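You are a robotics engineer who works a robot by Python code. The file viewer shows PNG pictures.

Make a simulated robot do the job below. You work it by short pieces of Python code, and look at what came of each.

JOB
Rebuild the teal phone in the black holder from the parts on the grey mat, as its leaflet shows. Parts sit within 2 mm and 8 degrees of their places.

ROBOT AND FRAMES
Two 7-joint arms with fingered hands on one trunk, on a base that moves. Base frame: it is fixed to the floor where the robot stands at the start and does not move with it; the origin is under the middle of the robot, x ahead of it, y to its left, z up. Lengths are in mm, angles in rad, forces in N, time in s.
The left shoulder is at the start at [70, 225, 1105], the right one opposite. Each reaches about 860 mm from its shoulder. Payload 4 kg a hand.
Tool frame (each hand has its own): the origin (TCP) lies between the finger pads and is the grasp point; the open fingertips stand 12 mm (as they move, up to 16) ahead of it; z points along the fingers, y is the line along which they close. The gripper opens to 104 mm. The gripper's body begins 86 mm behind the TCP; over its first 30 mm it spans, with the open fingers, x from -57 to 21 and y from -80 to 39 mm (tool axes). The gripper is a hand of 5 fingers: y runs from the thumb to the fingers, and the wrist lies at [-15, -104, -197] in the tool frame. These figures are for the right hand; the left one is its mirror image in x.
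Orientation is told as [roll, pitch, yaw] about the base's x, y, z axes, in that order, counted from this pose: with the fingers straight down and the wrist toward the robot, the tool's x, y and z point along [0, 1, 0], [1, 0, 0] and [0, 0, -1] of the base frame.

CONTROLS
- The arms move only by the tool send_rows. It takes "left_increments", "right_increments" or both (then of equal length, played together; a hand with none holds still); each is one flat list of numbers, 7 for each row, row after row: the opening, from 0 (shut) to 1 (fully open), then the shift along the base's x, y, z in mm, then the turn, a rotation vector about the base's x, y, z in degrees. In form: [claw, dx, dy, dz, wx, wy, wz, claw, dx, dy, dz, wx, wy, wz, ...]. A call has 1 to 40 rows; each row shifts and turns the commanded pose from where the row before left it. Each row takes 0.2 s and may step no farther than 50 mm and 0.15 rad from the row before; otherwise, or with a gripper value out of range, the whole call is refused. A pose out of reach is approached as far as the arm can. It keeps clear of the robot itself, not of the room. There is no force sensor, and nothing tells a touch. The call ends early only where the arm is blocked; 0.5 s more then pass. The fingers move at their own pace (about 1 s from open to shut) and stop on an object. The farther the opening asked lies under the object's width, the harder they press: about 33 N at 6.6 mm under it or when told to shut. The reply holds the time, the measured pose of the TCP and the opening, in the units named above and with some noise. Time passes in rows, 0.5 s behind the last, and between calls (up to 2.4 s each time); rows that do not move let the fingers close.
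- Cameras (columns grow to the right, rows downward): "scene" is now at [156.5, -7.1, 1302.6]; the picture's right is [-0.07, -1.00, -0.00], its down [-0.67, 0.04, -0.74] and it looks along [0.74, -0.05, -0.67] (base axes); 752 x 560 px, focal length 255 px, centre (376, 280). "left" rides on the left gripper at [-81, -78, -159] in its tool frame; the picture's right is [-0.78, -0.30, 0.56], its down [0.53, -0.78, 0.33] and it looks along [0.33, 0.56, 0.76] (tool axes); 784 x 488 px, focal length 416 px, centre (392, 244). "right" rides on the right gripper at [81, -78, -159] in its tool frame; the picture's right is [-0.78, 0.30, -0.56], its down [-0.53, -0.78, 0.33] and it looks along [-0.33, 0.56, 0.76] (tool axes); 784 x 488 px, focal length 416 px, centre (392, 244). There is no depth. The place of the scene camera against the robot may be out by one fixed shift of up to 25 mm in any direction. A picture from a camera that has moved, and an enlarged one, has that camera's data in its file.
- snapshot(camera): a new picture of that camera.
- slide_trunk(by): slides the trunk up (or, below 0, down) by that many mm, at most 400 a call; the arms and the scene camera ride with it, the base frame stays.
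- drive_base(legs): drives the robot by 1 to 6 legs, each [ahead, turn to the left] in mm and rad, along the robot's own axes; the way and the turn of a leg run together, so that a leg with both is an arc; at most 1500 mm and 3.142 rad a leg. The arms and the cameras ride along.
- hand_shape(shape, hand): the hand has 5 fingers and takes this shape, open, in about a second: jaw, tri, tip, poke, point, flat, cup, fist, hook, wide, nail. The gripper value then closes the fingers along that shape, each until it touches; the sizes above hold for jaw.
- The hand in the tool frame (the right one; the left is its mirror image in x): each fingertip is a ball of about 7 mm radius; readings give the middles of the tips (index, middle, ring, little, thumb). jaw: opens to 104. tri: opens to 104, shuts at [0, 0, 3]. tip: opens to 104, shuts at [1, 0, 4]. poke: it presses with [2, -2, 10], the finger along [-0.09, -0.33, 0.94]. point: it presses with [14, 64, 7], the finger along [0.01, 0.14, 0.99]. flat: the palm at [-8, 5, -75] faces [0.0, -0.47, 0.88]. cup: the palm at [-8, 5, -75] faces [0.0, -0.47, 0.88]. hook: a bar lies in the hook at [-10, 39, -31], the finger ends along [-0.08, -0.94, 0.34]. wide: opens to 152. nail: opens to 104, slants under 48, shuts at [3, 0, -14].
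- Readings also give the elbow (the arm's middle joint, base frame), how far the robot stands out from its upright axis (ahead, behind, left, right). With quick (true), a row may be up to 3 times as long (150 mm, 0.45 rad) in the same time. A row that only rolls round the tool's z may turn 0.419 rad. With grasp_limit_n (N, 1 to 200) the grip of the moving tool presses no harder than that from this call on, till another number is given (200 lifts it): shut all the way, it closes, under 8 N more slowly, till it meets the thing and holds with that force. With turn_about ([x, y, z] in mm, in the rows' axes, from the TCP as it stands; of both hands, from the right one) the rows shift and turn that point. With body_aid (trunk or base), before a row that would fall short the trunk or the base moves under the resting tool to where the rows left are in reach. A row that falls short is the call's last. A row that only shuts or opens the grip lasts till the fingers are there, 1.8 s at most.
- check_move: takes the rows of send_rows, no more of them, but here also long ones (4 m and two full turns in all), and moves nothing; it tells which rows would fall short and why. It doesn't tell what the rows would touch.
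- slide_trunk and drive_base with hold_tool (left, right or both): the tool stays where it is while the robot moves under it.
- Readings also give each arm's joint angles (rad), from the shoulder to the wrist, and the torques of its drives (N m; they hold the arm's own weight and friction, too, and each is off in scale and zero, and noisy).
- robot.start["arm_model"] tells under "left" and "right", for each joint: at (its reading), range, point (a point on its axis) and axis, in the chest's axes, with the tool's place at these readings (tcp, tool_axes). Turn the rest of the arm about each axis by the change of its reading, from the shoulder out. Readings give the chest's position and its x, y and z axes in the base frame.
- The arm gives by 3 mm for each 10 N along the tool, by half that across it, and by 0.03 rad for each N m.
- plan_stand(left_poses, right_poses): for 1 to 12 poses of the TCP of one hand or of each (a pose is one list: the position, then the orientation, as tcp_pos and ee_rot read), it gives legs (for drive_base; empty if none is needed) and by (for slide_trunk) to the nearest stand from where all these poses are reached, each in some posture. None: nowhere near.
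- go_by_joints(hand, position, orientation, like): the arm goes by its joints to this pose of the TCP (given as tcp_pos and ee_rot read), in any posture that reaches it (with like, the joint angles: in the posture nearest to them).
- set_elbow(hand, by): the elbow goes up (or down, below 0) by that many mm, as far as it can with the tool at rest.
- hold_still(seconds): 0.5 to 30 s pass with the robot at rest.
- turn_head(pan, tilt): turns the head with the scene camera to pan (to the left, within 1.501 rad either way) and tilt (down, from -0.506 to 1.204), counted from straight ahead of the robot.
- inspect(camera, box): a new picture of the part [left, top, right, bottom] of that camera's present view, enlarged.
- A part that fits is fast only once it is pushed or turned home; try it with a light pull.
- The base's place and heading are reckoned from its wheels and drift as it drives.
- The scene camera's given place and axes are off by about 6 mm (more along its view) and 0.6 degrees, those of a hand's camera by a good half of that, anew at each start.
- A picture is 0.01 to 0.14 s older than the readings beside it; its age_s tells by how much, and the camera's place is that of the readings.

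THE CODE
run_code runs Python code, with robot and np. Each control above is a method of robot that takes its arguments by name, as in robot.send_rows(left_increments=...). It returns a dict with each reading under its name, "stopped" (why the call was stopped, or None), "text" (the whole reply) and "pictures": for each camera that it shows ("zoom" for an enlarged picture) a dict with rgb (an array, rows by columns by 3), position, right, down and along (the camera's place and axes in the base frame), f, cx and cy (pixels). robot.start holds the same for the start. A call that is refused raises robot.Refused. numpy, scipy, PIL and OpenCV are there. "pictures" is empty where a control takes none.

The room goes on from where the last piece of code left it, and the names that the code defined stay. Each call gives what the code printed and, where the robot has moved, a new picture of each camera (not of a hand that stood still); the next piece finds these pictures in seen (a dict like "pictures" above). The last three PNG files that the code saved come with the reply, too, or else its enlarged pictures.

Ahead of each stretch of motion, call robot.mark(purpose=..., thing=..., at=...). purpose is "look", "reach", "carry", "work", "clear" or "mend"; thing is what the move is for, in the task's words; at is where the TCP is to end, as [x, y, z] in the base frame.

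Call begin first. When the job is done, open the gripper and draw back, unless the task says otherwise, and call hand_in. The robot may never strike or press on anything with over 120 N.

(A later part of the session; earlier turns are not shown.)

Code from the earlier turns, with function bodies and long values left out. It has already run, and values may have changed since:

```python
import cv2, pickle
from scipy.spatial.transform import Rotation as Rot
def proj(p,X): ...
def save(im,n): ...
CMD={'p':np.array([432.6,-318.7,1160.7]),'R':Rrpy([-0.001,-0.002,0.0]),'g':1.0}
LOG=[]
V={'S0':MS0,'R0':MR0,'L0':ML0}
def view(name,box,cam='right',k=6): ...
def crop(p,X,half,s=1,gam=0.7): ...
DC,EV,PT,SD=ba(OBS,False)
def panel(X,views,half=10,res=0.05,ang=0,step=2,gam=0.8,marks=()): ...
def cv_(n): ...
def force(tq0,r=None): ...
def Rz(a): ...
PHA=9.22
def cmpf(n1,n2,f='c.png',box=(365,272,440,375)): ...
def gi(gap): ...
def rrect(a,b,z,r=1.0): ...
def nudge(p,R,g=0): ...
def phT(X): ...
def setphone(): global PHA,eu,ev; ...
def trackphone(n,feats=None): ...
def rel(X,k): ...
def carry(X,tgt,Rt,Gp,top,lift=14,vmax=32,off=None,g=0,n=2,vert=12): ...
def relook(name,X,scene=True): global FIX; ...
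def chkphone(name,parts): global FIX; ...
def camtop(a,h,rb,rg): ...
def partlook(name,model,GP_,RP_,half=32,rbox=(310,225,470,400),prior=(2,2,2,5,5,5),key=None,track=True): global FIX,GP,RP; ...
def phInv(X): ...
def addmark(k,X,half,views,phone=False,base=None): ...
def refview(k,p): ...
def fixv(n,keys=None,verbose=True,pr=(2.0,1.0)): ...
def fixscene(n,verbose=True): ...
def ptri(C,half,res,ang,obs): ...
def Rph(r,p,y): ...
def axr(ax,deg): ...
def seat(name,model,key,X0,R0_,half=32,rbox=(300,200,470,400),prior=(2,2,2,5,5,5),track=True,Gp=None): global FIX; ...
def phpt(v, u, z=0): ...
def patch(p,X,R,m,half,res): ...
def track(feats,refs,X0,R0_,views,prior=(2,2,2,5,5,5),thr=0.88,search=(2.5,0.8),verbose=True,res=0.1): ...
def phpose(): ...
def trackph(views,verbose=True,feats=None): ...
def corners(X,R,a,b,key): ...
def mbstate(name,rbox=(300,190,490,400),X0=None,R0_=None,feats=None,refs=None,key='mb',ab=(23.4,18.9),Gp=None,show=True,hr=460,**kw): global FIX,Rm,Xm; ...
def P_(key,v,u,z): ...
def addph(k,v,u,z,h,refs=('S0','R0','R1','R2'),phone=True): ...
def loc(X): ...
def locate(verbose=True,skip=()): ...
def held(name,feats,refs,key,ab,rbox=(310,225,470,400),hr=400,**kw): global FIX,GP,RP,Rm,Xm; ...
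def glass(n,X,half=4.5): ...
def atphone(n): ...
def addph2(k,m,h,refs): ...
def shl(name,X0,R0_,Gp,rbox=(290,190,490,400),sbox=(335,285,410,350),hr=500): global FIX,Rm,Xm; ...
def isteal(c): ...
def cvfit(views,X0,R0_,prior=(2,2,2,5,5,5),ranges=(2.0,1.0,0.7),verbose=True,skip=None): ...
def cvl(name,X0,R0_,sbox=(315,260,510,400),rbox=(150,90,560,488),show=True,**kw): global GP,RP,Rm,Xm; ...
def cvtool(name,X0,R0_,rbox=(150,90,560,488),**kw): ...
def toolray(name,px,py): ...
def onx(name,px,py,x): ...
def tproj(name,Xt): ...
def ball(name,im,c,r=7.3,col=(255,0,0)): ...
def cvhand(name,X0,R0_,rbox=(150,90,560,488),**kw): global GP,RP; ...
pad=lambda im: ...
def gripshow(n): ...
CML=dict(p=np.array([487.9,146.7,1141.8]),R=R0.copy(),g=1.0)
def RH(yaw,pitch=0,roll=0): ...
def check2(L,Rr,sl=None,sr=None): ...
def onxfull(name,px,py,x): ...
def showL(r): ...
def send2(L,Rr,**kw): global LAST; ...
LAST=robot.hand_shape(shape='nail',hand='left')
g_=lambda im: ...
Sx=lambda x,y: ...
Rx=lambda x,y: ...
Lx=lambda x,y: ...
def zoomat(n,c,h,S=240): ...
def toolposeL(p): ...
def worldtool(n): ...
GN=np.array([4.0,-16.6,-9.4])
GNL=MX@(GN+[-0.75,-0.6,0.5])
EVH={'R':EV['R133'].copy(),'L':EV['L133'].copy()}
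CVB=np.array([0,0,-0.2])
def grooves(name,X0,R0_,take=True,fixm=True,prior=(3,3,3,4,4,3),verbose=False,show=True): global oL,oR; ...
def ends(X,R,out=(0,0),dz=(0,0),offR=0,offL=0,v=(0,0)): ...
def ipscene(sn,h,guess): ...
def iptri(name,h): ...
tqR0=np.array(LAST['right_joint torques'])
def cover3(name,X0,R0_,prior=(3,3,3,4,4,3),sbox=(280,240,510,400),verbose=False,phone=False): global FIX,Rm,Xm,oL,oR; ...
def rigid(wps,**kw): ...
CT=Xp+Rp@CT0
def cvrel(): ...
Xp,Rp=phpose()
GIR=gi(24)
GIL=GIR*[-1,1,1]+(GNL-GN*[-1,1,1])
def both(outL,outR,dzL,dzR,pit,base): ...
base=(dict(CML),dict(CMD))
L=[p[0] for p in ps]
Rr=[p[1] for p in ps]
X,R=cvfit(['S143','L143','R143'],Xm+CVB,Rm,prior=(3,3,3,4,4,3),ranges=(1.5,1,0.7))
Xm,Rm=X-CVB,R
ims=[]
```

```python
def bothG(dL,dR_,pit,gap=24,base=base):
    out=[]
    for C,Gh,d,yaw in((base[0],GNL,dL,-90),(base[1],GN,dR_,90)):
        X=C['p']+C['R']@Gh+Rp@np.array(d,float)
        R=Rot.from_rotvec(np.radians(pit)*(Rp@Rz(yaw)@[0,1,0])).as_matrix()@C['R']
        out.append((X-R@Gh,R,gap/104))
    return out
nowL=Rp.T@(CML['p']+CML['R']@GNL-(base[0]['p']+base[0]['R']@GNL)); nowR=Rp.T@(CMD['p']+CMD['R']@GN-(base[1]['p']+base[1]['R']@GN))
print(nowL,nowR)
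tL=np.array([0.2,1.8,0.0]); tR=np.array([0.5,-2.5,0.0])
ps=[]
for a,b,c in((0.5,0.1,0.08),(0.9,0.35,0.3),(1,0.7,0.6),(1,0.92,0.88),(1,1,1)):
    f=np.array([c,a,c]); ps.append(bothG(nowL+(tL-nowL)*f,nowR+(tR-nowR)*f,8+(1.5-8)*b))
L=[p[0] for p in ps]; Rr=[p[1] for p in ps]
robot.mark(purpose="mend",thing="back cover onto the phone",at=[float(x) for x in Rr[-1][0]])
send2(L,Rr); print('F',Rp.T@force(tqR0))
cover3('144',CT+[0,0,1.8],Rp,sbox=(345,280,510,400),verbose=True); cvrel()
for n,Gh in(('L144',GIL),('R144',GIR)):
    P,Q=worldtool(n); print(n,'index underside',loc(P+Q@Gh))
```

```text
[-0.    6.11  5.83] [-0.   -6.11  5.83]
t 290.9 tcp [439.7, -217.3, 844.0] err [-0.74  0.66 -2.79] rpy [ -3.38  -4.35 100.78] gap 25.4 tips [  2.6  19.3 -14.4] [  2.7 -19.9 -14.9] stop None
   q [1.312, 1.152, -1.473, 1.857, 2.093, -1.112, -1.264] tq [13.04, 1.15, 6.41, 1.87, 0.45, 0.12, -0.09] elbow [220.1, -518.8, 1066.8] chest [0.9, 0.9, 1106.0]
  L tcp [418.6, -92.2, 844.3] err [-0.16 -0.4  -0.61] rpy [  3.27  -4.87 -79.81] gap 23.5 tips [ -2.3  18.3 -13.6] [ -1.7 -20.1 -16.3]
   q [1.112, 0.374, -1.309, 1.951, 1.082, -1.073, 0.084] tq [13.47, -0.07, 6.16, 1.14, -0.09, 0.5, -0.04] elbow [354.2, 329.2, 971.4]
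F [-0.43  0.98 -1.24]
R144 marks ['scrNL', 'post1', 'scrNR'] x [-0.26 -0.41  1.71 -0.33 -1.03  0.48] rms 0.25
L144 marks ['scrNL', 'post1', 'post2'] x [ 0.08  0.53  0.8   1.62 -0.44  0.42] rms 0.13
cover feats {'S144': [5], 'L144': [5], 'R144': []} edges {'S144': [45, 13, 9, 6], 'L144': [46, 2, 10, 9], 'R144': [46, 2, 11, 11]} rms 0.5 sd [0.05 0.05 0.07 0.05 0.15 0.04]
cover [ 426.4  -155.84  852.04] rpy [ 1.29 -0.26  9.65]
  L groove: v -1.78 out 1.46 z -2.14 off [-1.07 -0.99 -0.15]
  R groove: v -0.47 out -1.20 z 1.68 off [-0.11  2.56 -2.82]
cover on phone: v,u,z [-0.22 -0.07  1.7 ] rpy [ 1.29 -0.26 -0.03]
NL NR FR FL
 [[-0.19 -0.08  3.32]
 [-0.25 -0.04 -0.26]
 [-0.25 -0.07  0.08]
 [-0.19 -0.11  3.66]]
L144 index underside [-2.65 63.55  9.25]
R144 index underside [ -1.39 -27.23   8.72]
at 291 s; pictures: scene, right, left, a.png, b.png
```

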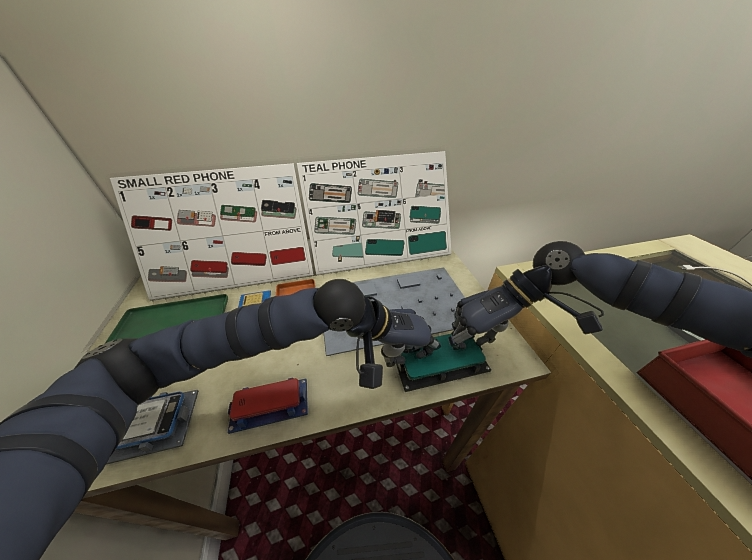

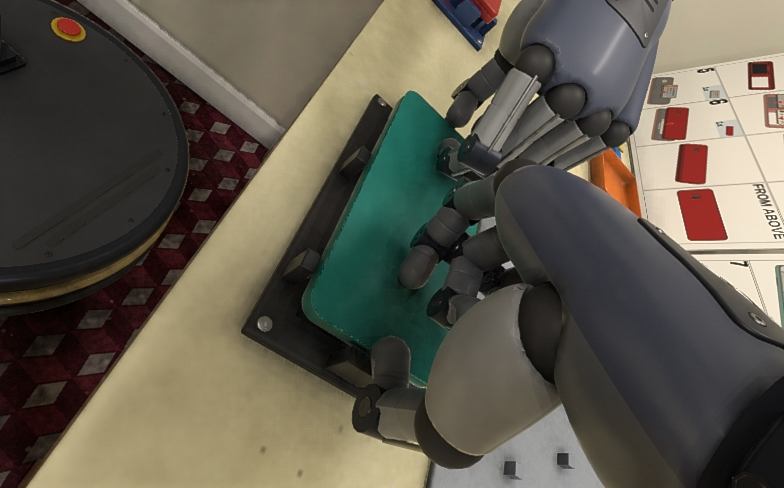

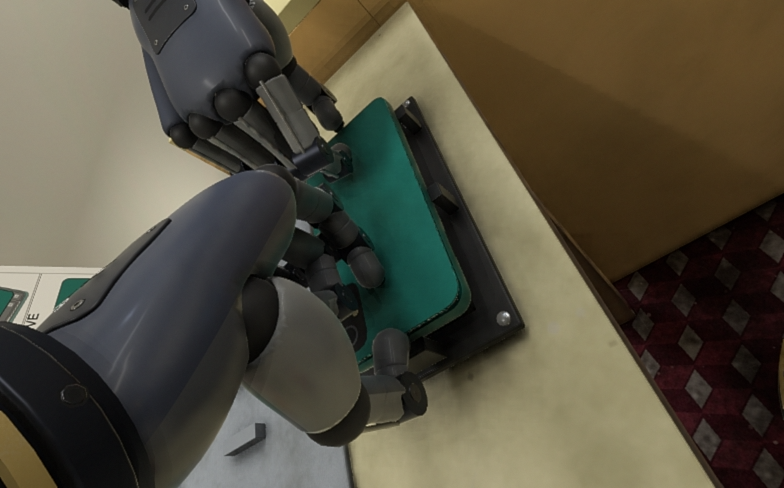

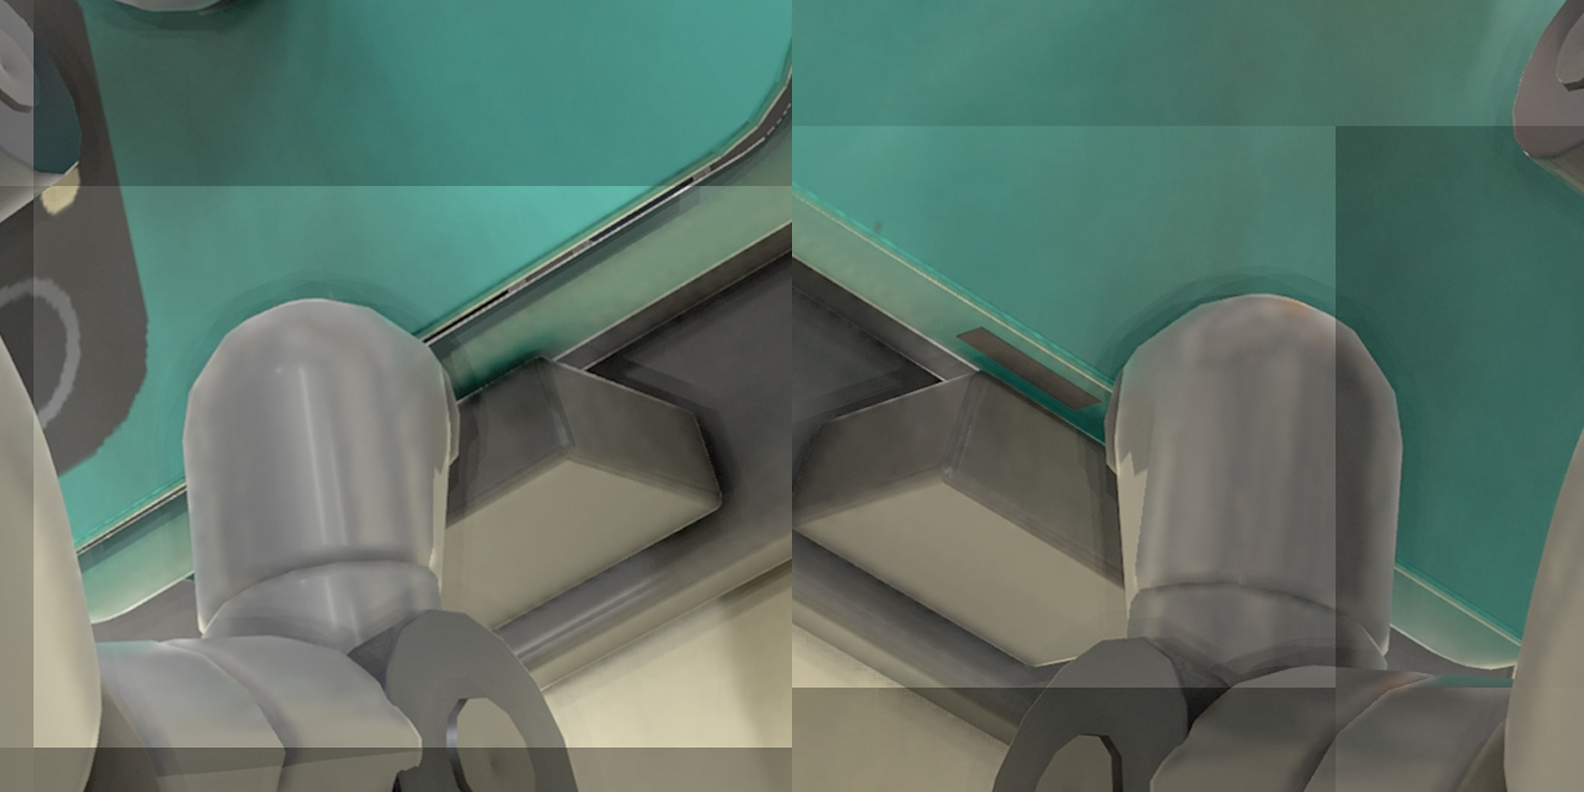

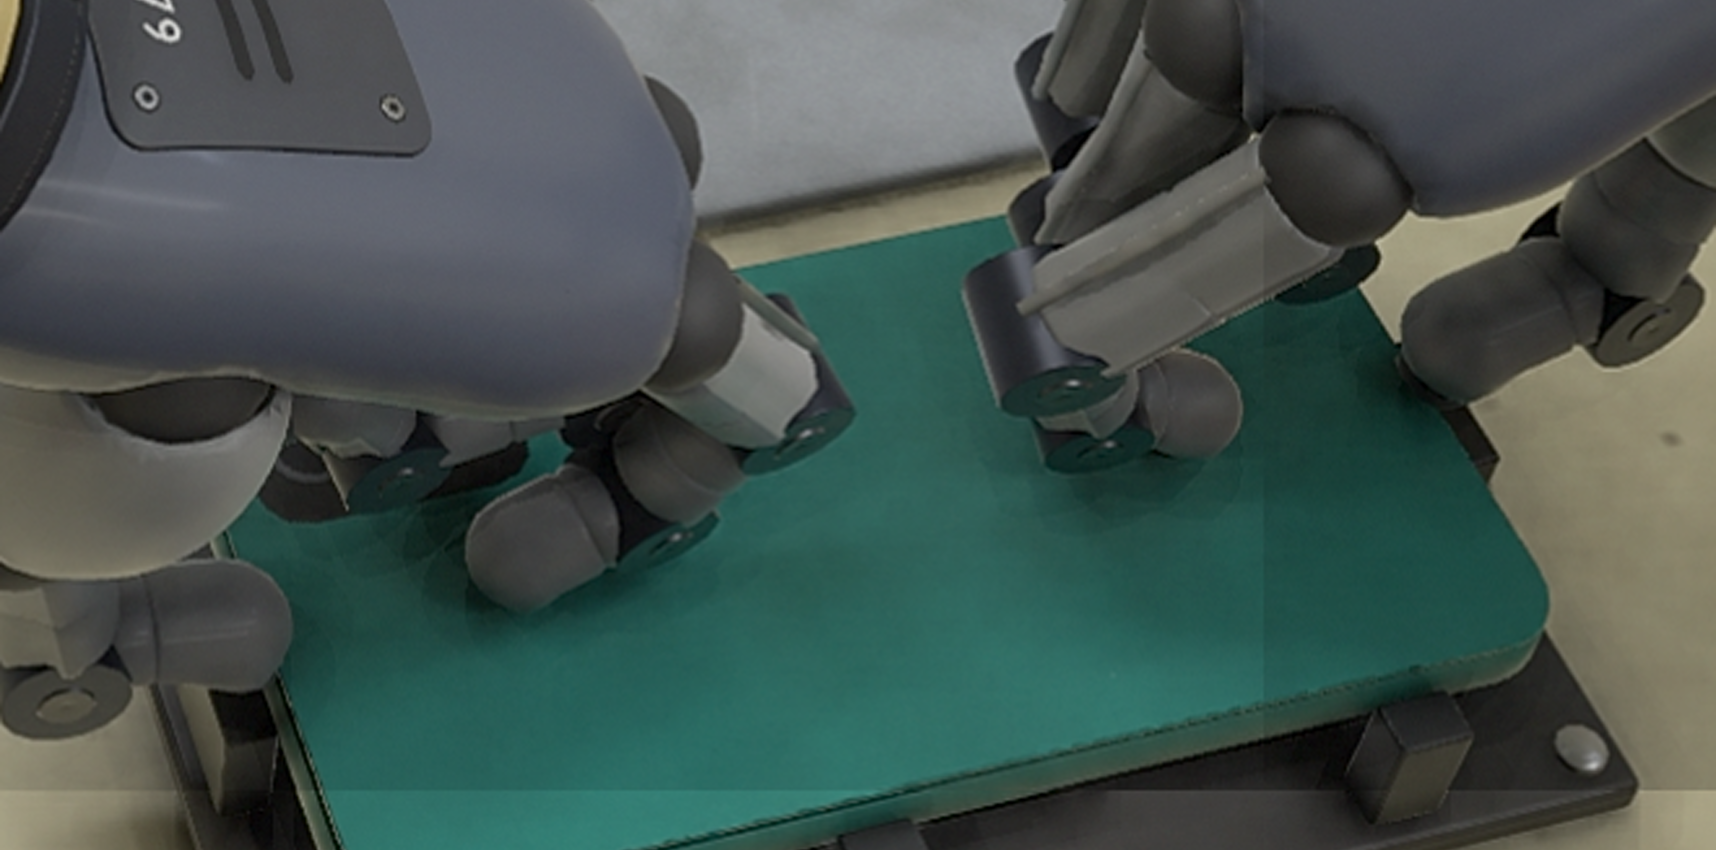

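```python
Rr=[(CMD['p']+[0,0,-z],CMD['R'],CMD['g']) for z in(0.8,1.2,1.2,1.2,1.2)]
L=[(CML['p']+Rp@np.array(d),CML['R'],g/104) for d,g in(([0,0,-0.5],24),([0,1.5,-1.0],28),([0,3.5,-1.0],32),([0,5.5,-0.5],36),([0,6,0],36))]
robot.mark(purpose="clear",thing="let go of the back cover",at=[float(x) for x in L[-1][0]])
send2(L,Rr); print('F',Rp.T@force(tqR0))
cover3('145',CT+[0,0,1.0],Rp,sbox=(345,280,510,400),verbose=True); cvrel()
GIL36=gi(36)*[-1,1,1]+(GNL-GN*[-1,1,1])
for n,Gh in(('L145',GIL36),('R145',GIR)):
    P,Q=worldtool(n); print(n,'index underside',loc(P+Q@Gh))
```

```text
t 292.3 tcp [438.8, -218.1, 844.1] err [-1.64 -0.14 -1.49] rpy [ -3.5   -4.47 100.78] gap 24.9 tips [  2.8  20.1 -13.3] [  2.7 -19.9 -14.9] stop None
   q [1.312, 1.152, -1.473, 1.857, 2.091, -1.11, -1.264] tq [12.52, 2.0, 6.45, 2.0, 0.56, 0.14, -0.12] elbow [220.1, -518.8, 1066.8] chest [1.1, 0.6, 1106.0]
  L tcp [417.5, -86.8, 844.0] err [-0.25 -0.91 -0.91] rpy [  3.32  -4.35 -79.93] gap 39.3 tips [ -0.5  26.6 -12.9] [ -0.4 -26.5 -15.1]
   q [1.114, 0.387, -1.309, 1.962, 1.089, -1.08, 0.082] tq [14.04, -0.8, 7.12, 1.63, -0.12, 0.99, 0.01] elbow [353.8, 331.7, 971.0]
F [-0.22  0.93 -1.48]
R145 marks ['scrNL', 'post1', 'scrNR'] x [-0.18 -0.31  1.27  0.04 -0.7   1.8 ] rms 0.22
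L145 marks ['scrNL', 'post1', 'post2'] x [-0.65  0.32  0.06  1.05 -1.66 -0.94] rms 0.23
cover feats {'S145': [], 'L145': [5], 'R145': []} edges {'S145': [44, 11, 17, 5], 'L145': [46, 5, 17, 9], 'R145': [46, 3, 14, 11]} rms 0.49 sd [0.04 0.05 0.06 0.05 0.14 0.04]
cover [ 426.49 -156.36  850.36] rpy [-0.09 -0.07  9.67]
  L groove: v -1.73 out 7.70 z 1.46 off [-0.84 -1.43 -0.3 ]
  R groove: v -0.43 out -1.69 z 0.37 off [-0.05  2.44 -2.64]
cover on phone: v,u,z [-0.21 -0.61  0.02] rpy [-0.09 -0.07 -0.01]
NL NR FR FL
 [[-0.2  -0.6  -0.14]
 [-0.23 -0.6   0.1 ]
 [-0.23 -0.61  0.19]
 [-0.2  -0.61 -0.06]]
L145 index underside [-2.48 63.08  9.22]
R145 index underside [ -1.34 -27.36   7.67]
at 292 s; pictures: scene, left, a.png, b.png
```

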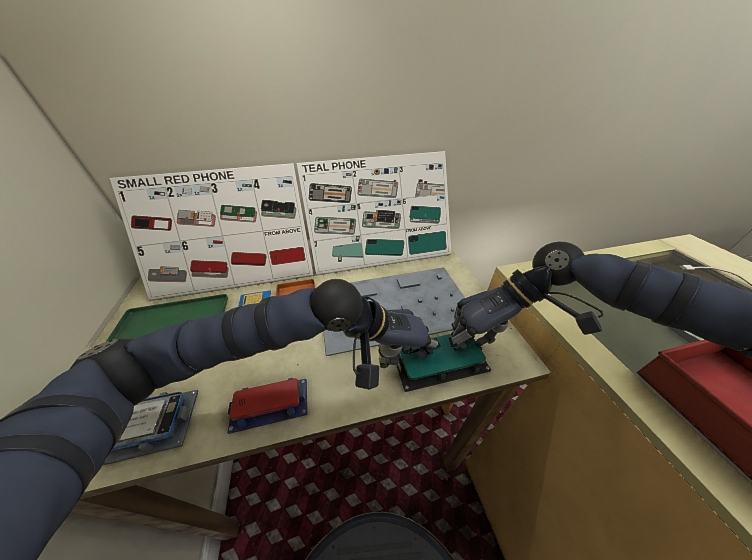

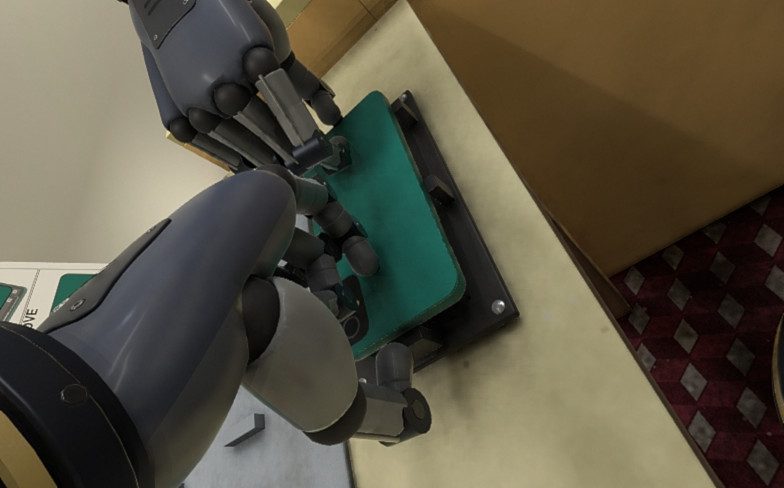

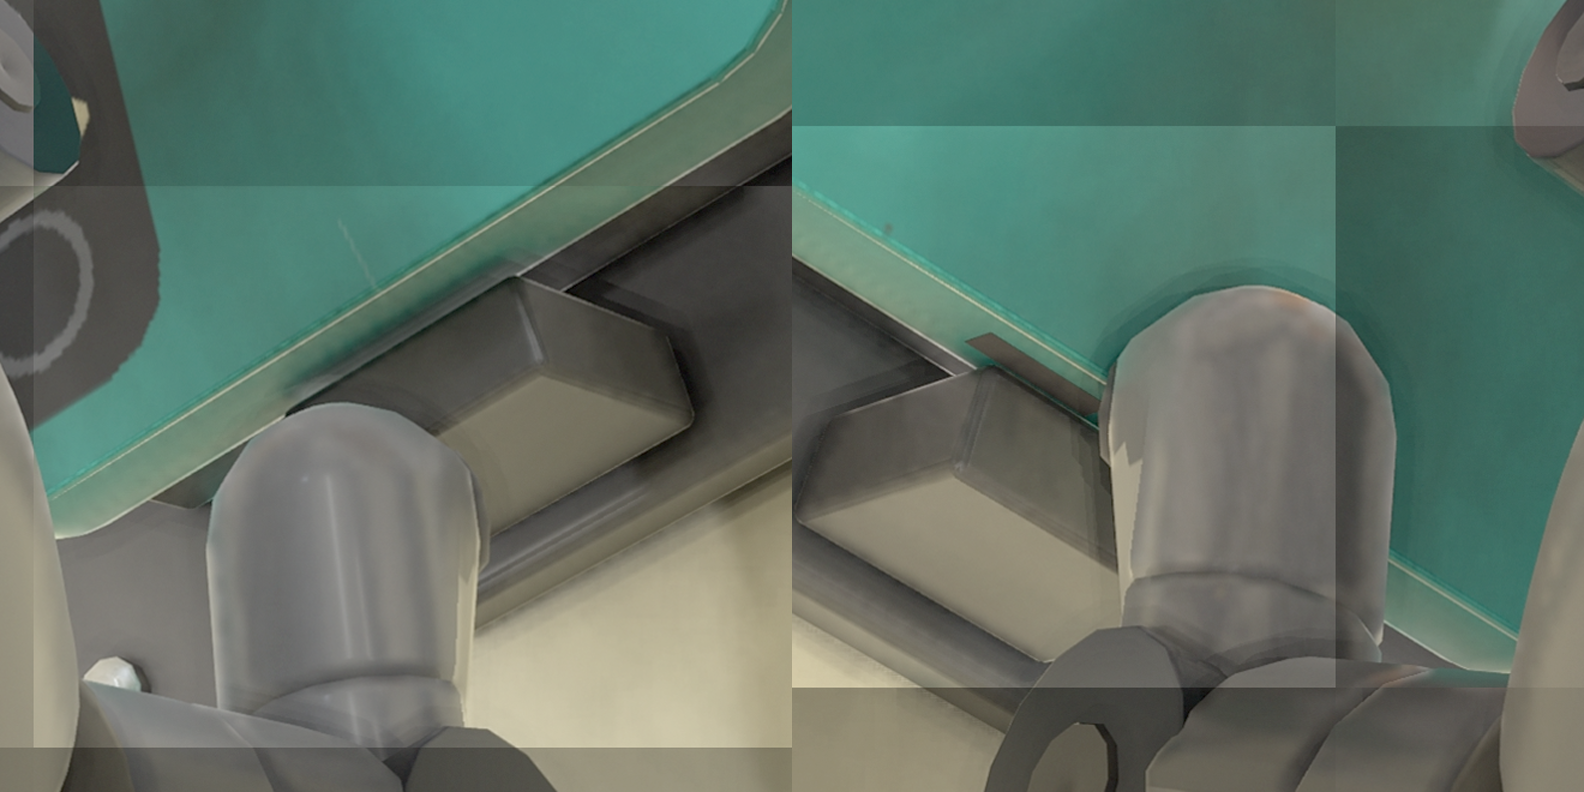

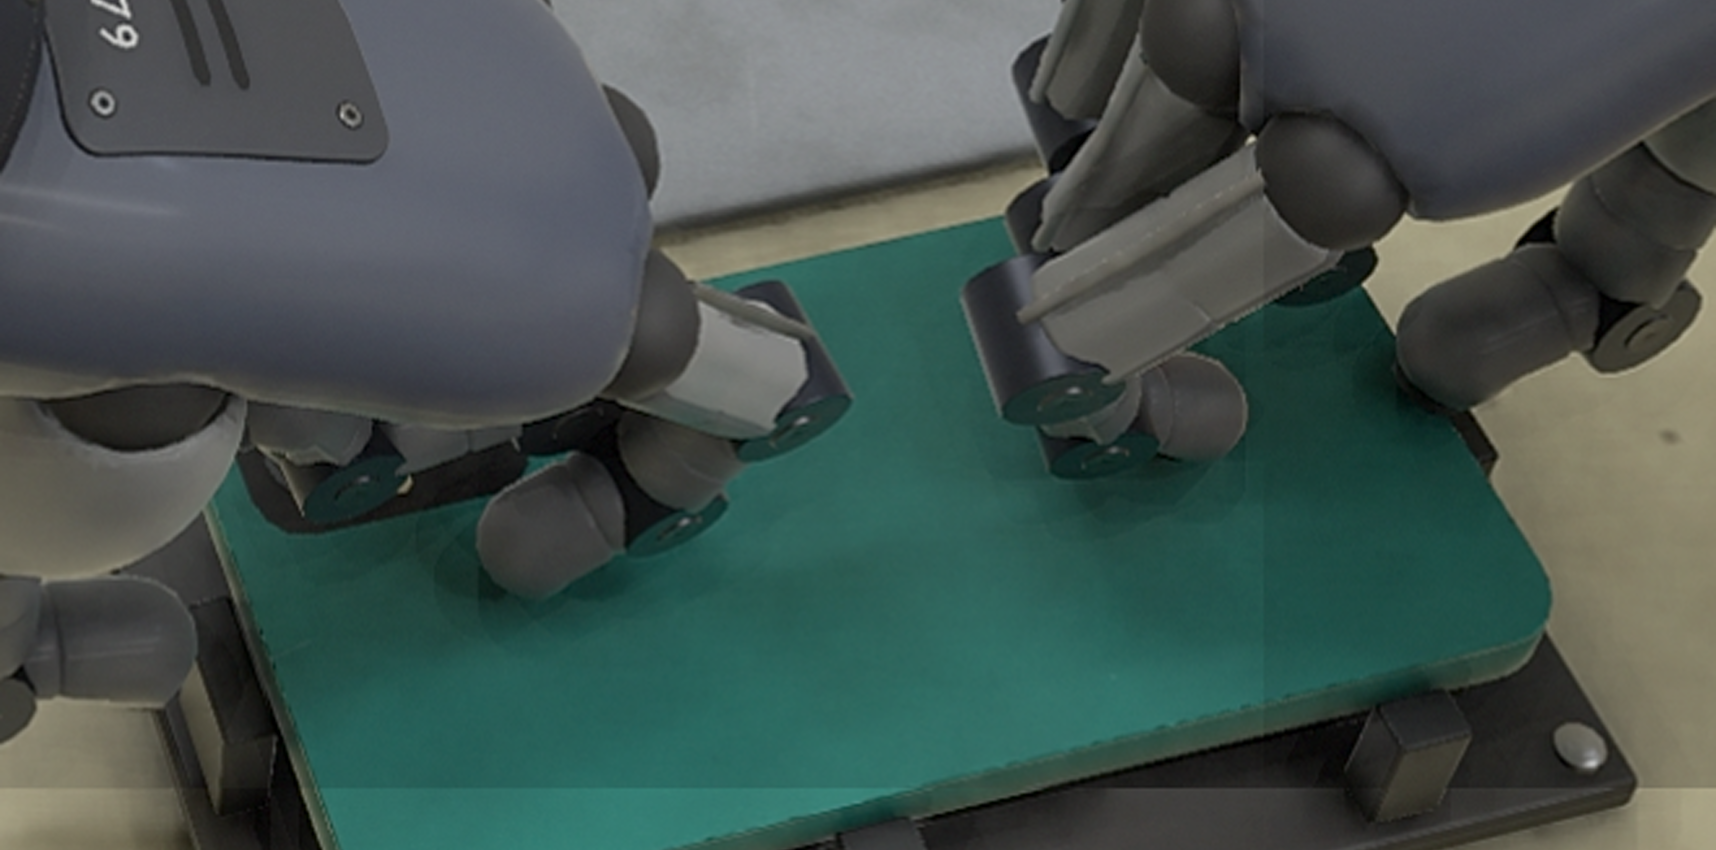

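```python
tqR1=np.array(LAST['right_joint torques'])
b2=(dict(CML),dict(CMD))
def bothI(zL,zR,pit,b=b2,z0=(9.22,7.67),Gs=(GIL36,GIR)):
    out=[]
    for C,Gh,z,zz,yaw in((b[0],Gs[0],zL,z0[0],-90),(b[1],Gs[1],zR,z0[1],90)):
        X=C['p']+C['R']@Gh+[0,0,z-zz]
        R=Rot.from_rotvec(np.radians(pit)*(Rp@Rz(yaw)@[0,1,0])).as_matrix()@C['R']
        out.append((X-R@Gh,R,C['g']))
    return out
ps=[bothI(*s) for s in((9,8.2,2.5),(8.3,8.2,6),(7.2,7.2,7),(5.3,5.3,7),(3.2,3.2,7),(1.5,1.5,7),(0.8,0.8,7))]
L=[p[0] for p in ps]; Rr=[p[1] for p in ps]
robot.mark(purpose="work",thing="press the back cover home",at=[float(x) for x in Rr[-1][0]])
send2(L,Rr); print('F',Rp.T@force(tqR1))
cover3('146',CT+[0,0,-0.3],Rp,sbox=(345,280,510,400),verbose=True); cvrel()
for n,Gh in(('L146',GIL36),('R146',GIR)):
    P,Q=worldtool(n); print(n,'index underside',loc(P+Q@Gh))
```

```text
t 293.9 tcp [439.9, -216.3, 842.9] err [-0.72  2.75  2.01] rpy [ -3.15   2.41 100.84] gap 25.2 tips [  2.1  19.  -15.2] [  2.7 -19.9 -14.9] stop None
   q [1.356, 1.119, -1.496, 1.894, 1.96, -1.141, -1.138] tq [10.07, 1.51, 4.45, -0.15, -0.86, 0.22, -0.34] elbow [232.4, -512.2, 1071.5] chest [-1.3, 0.6, 1105.5]
  L tcp [416.3, -87.0, 843.2] err [-1.27 -2.16  3.87] rpy [  3.5    2.18 -79.76] gap 39.8 tips [ -1.8  24.9 -15.4] [ -0.4 -26.5 -15.1]
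   q [1.168, 0.323, -1.335, 1.911, 1.117, -1.187, 0.105] tq [11.85, 0.02, 4.42, 0.76, 0.19, -0.46, -0.1] elbow [361.9, 308.7, 987.6]
F [-3.5   1.79  8.82]
R146 marks ['scrNL', 'post1', 'scrNR'] x [-0.42 -0.91  1.56  0.42 -1.65  1.21] rms 0.33
L146 marks ['scrNL', 'post1'] x [ 0.39  0.43  0.05  1.62 -1.16 -1.11] rms 0.02
cover feats {'S146': [5], 'L146': [5, 6], 'R146': []} edges {'S146': [46, 11, 15, 7], 'L146': [46, 3, 18, 10], 'R146': [46, 2, 13, 11]} rms 0.56 sd [0.05 0.04 0.07 0.05 0.14 0.04]
cover [ 426.62 -156.28  850.2 ] rpy [-0.04 -0.22  9.86]
  L groove: v -2.13 out 6.83 z 1.79 off [-1.41 -2.23  3.57]
  R groove: v -0.88 out -2.55 z 1.34 off [-0.34  3.24  1.03]
cover on phone: v,u,z [-0.07 -0.54 -0.14] rpy [-0.04 -0.22  0.18]
NL NR FR FL
 [[-0.32 -0.66 -0.33]
 [ 0.18 -0.66 -0.23]
 [ 0.18 -0.42  0.06]
 [-0.32 -0.42 -0.04]]
L146 index underside [-3.08 62.37  5.09]
R146 index underside [ -1.52 -26.52   4.61]
at 294 s; pictures: scene, right, left, a.png, b.png
```

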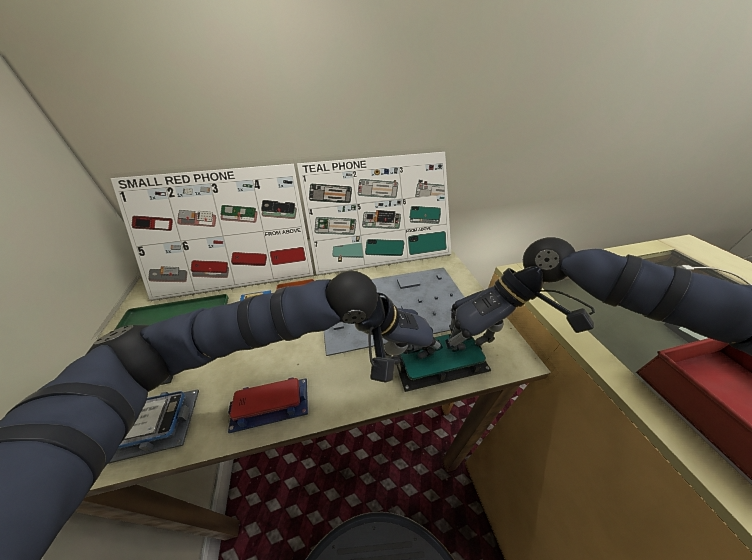

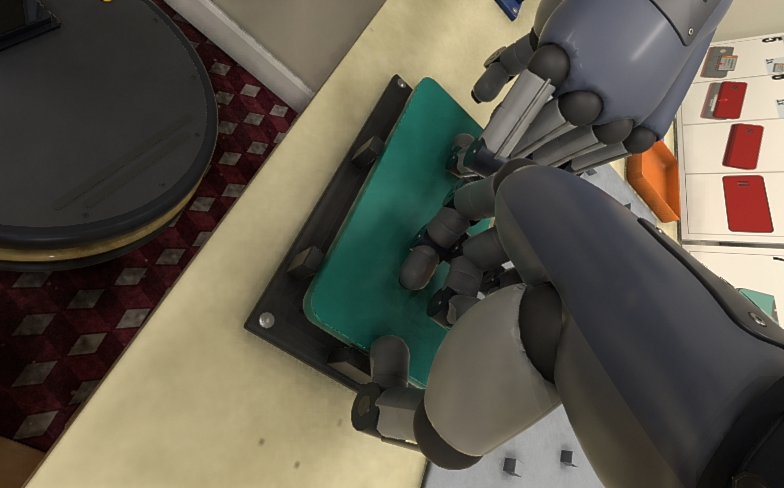

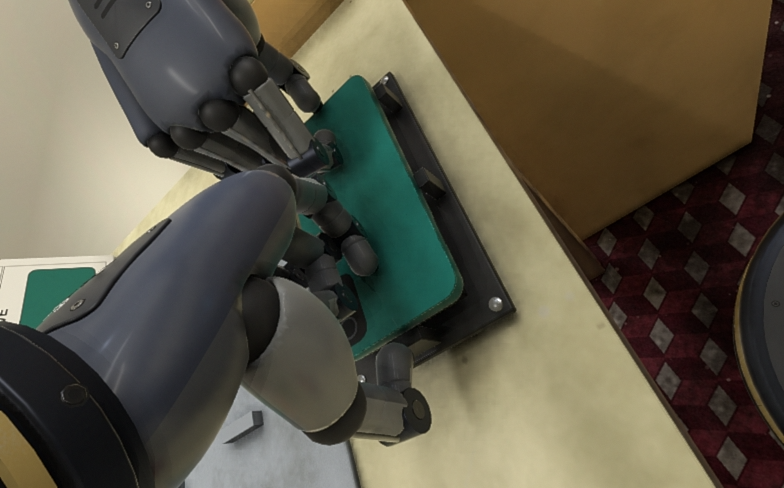

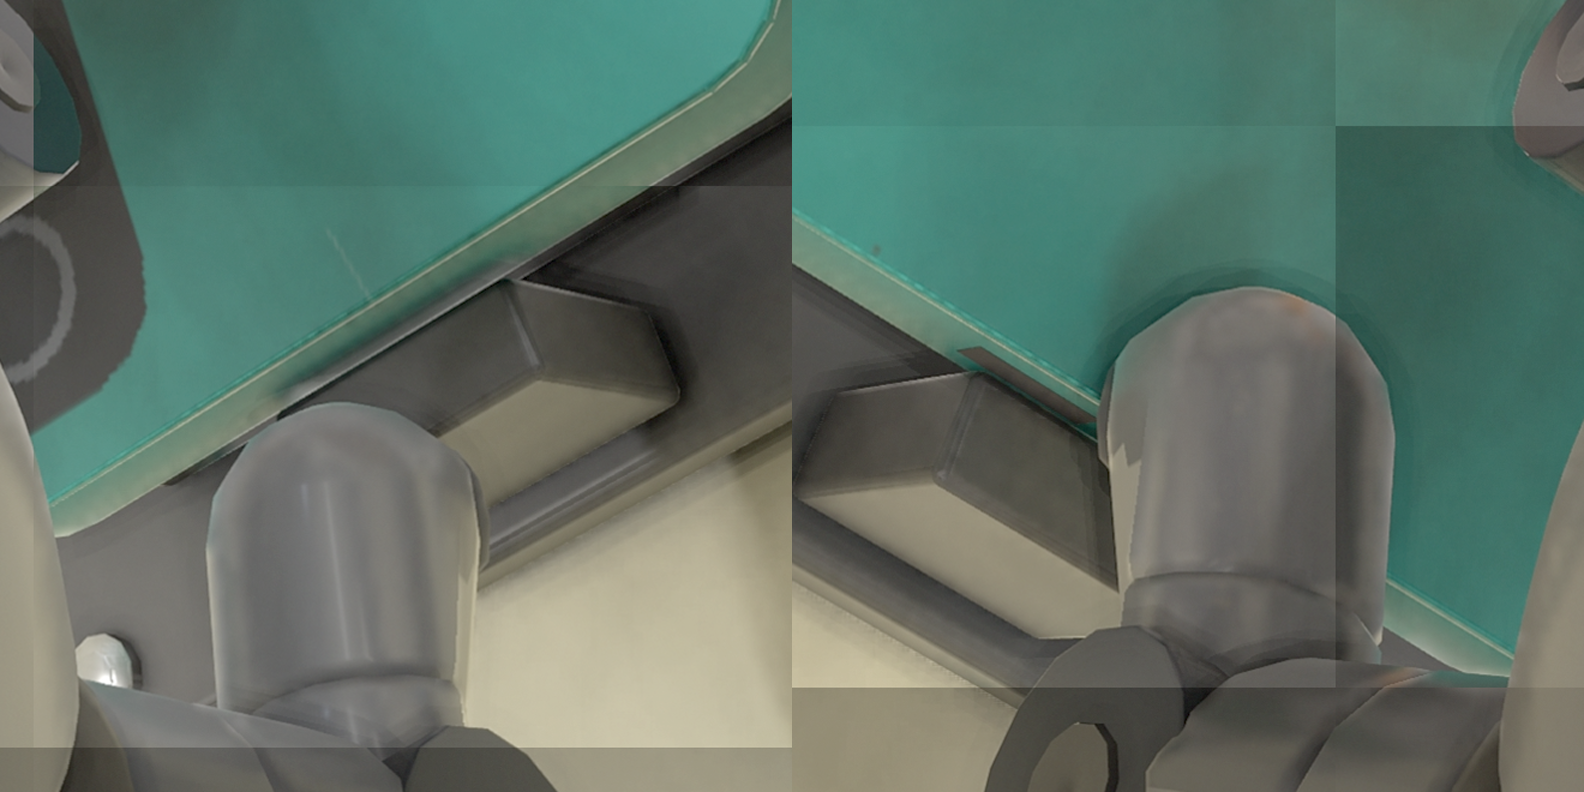

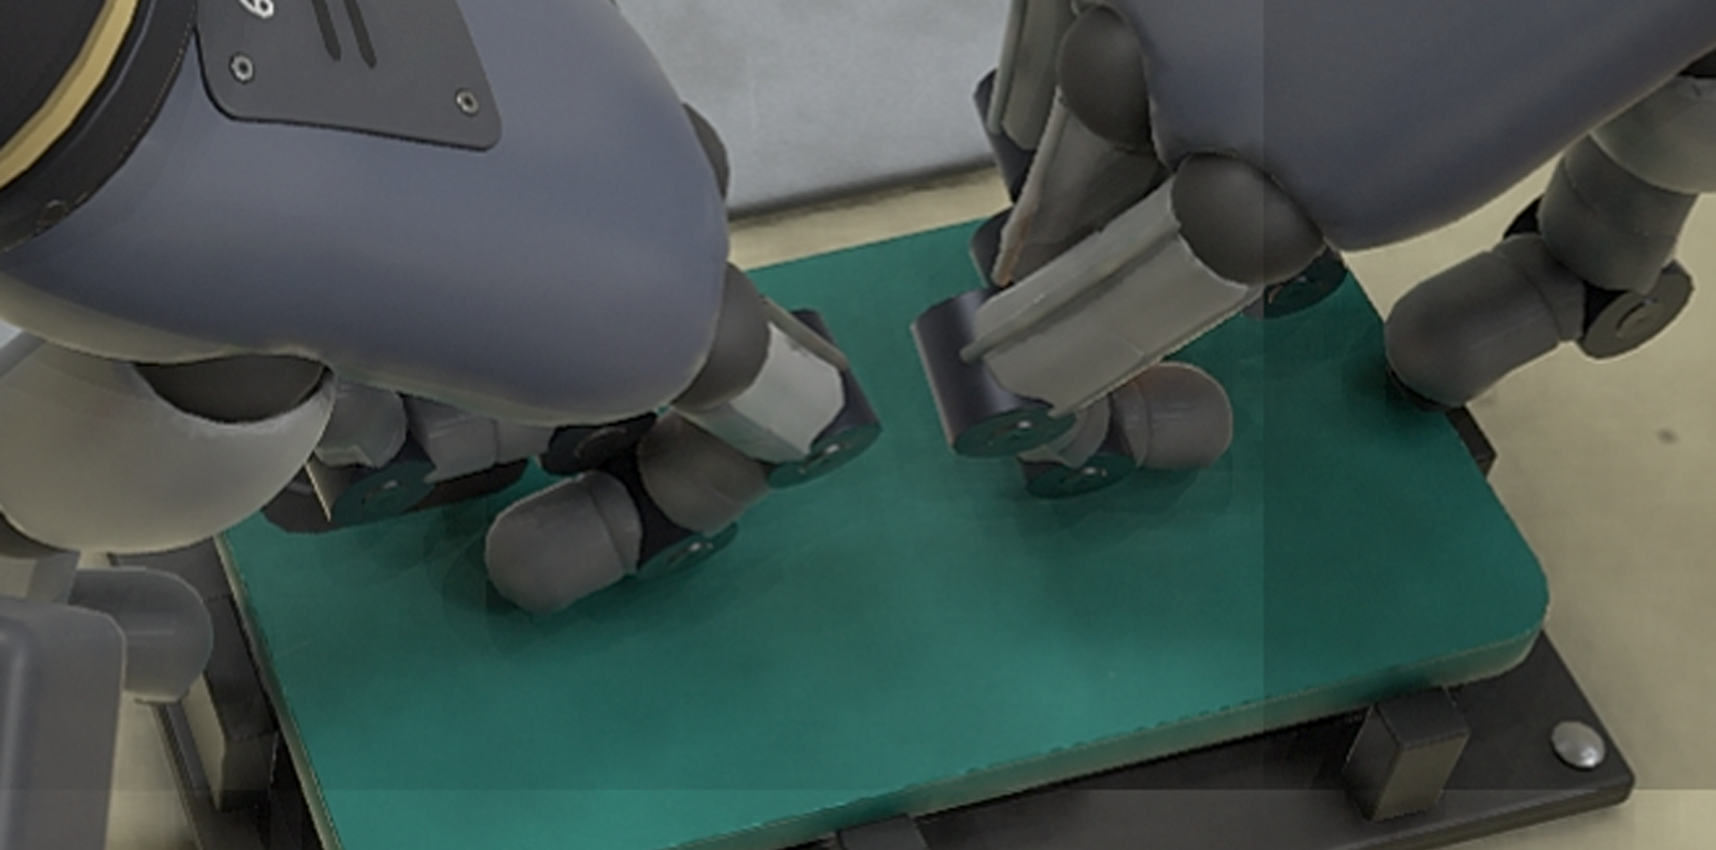

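```python
view('SL1',[298,148,452,276],'scene')
im=V['SL1']['rgb']; print(im.shape)
save(cv2.resize(im,None,fx=1.8,fy=1.8,interpolation=cv2.INTER_CUBIC),'a.png')
print([k for k in V if not k[1:].isdigit()])
print([ (k,V[k]['rgb'].shape) for k in list(V)[:12]])
```

```text
(768, 924, 3)
['S28p', 'S36p', 'S44p', 'R51b', 'R52k', 'R56t', 'R61b', 'R75b', 'S75b', 'S94p', 'Llf', 'tmp', 'L133f', 'R133f', 'SL1']
[('S0', (1530, 1620, 3)), ('R0', (2760, 2100, 3)), ('L0', (2400, 2124, 3)), ('R1', (2520, 2400, 3)), ('R2', (2460, 2520, 3)), ('S2', (420, 480, 3)), ('R3', (1110, 1200, 3)), ('S3', (600, 720, 3)), ('R4', (924, 762, 3)), ('S4', (540, 732, 3)), ('R5', (924, 762, 3)), ('S5', (540, 732, 3))]
at 294 s; pictures: a.png
```

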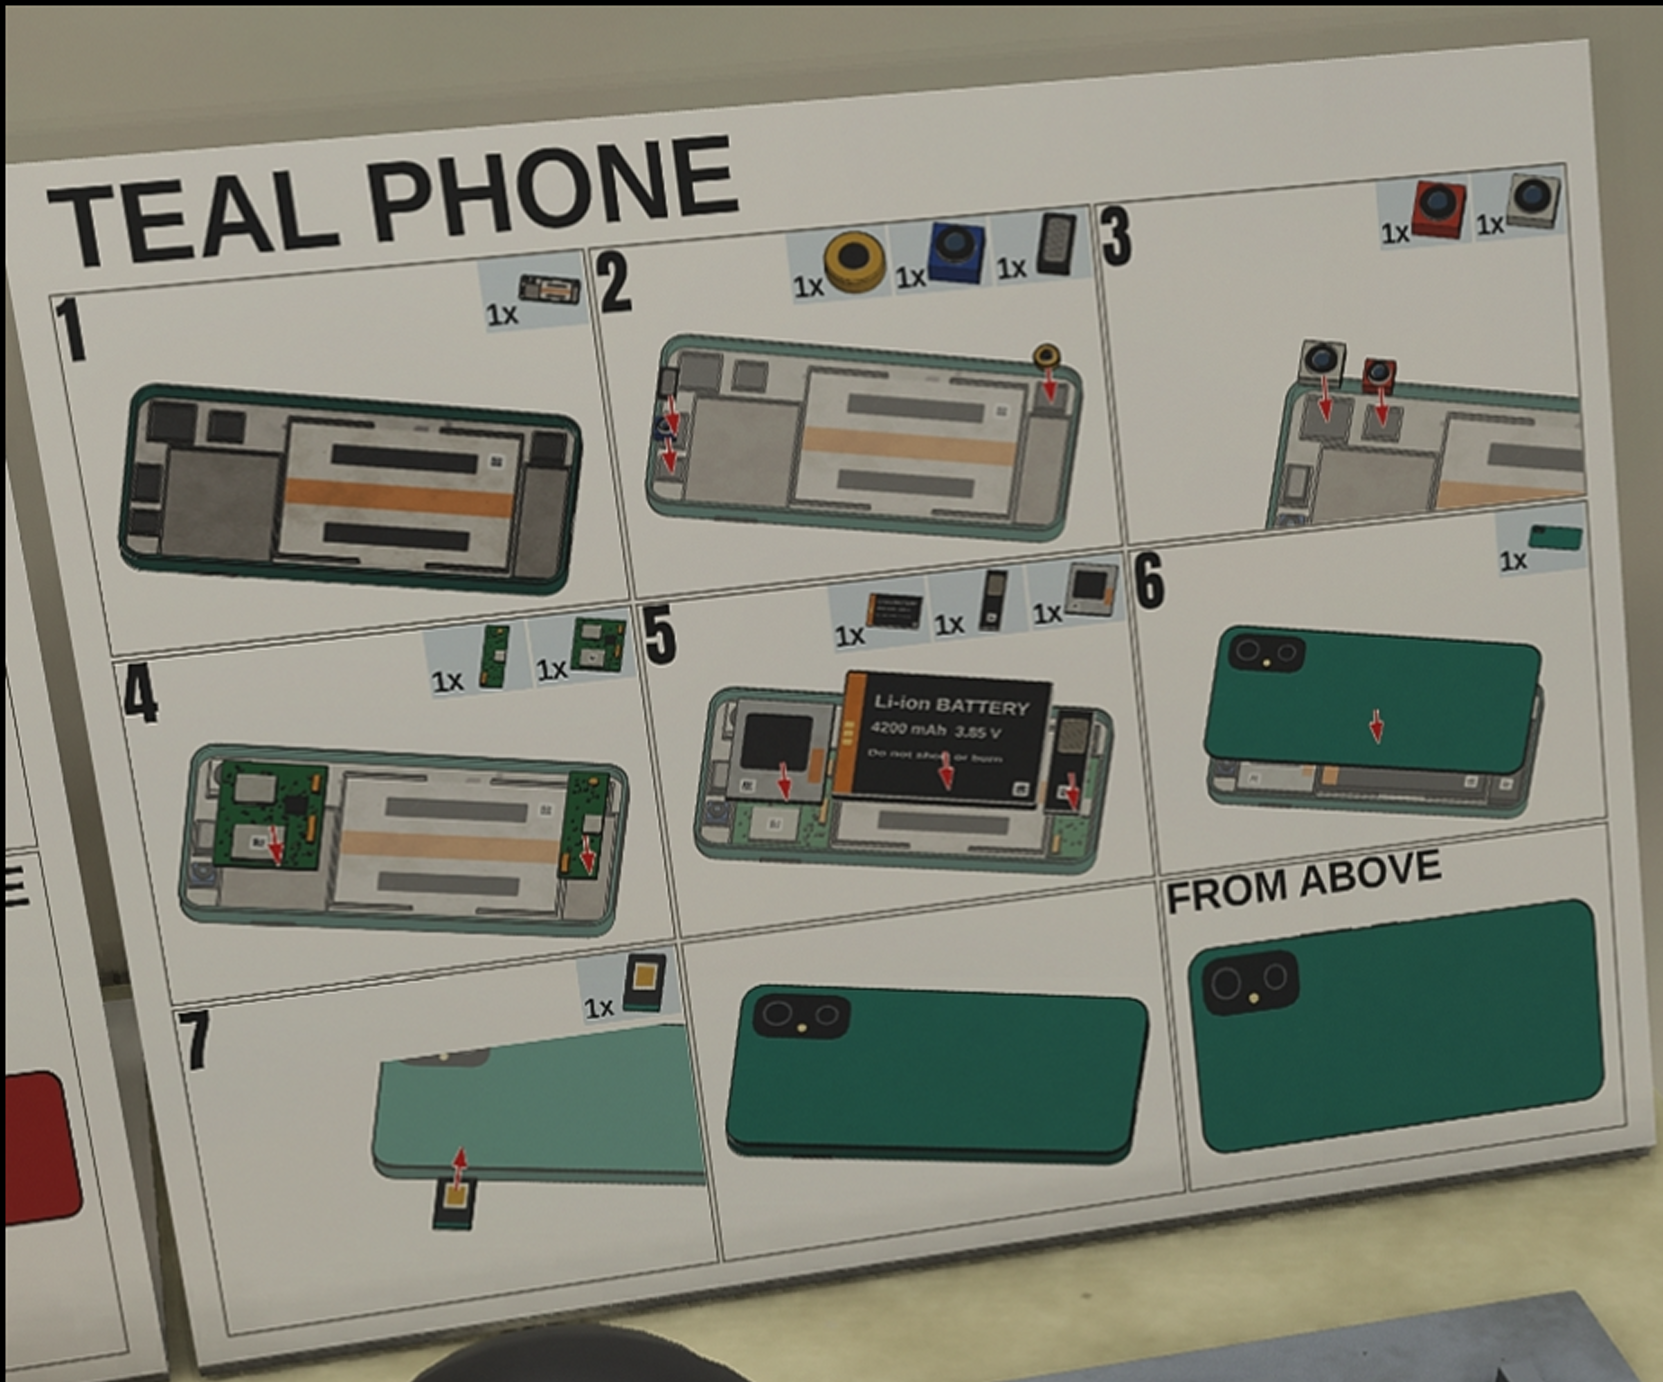

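```python
from scipy.ndimage import map_coordinates
def wall(n,u0,u1,z0=-6,z1=9,v=-37.4,res=0.04,gam=0.55,grid=True):
    p=cv_(n); us=np.arange(u1,u0,-res); zs=np.arange(z1,z0,-res); U,Z=np.meshgrid(us,zs)
    Xp,Rp=phpose(); P=Xp+np.stack([np.full(U.size,v),U.ravel(),Z.ravel()],1)@Rp.T
    uv=proj(p,P)-0.5; im=np.stack([map_coordinates(p['rgb'][...,c].astype(float),[uv[:,1],uv[:,0]],order=1) for c in range(3)],-1).reshape(*U.shape,3)
    im=(255*(im/255.)**gam).astype(np.uint8).copy()
    if grid:
        for z in range(int(np.ceil(z0)),int(z1)+1):
            y=int((z1-z)/res); cv2.line(im,(0,y),(14 if z%5 else 30,y),(255,0,255),1); cv2.putText(im,str(z),(32,y+4),0,0.35,(255,255,0),1)
        for u in range(int(np.ceil(u0/5))*5,int(u1)+1,5):
            x=int((u1-u)/res); cv2.line(im,(x,im.shape[0]-14),(x,im.shape[0]),(255,0,255),1); cv2.putText(im,str(u),(x+2,im.shape[0]-4),0,0.4,(255,255,0),1)
    cv2.putText(im,n,(70,14),0,0.5,(255,255,0),1); return im
print(Xp,phpt(0,0,0))
save(np.vstack([wall(n,38,98) for n in('L142','L145','L146','S146')]),'a.png')
save(np.vstack([wall(n,-64,-4) for n in('R142','R145','R146','S146')]),'b.png')
```

```text
[ 429.51 -171.9   845.34] [ 429.6  -172.2   845.34]
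at 294 s; pictures: a.png, b.png
```

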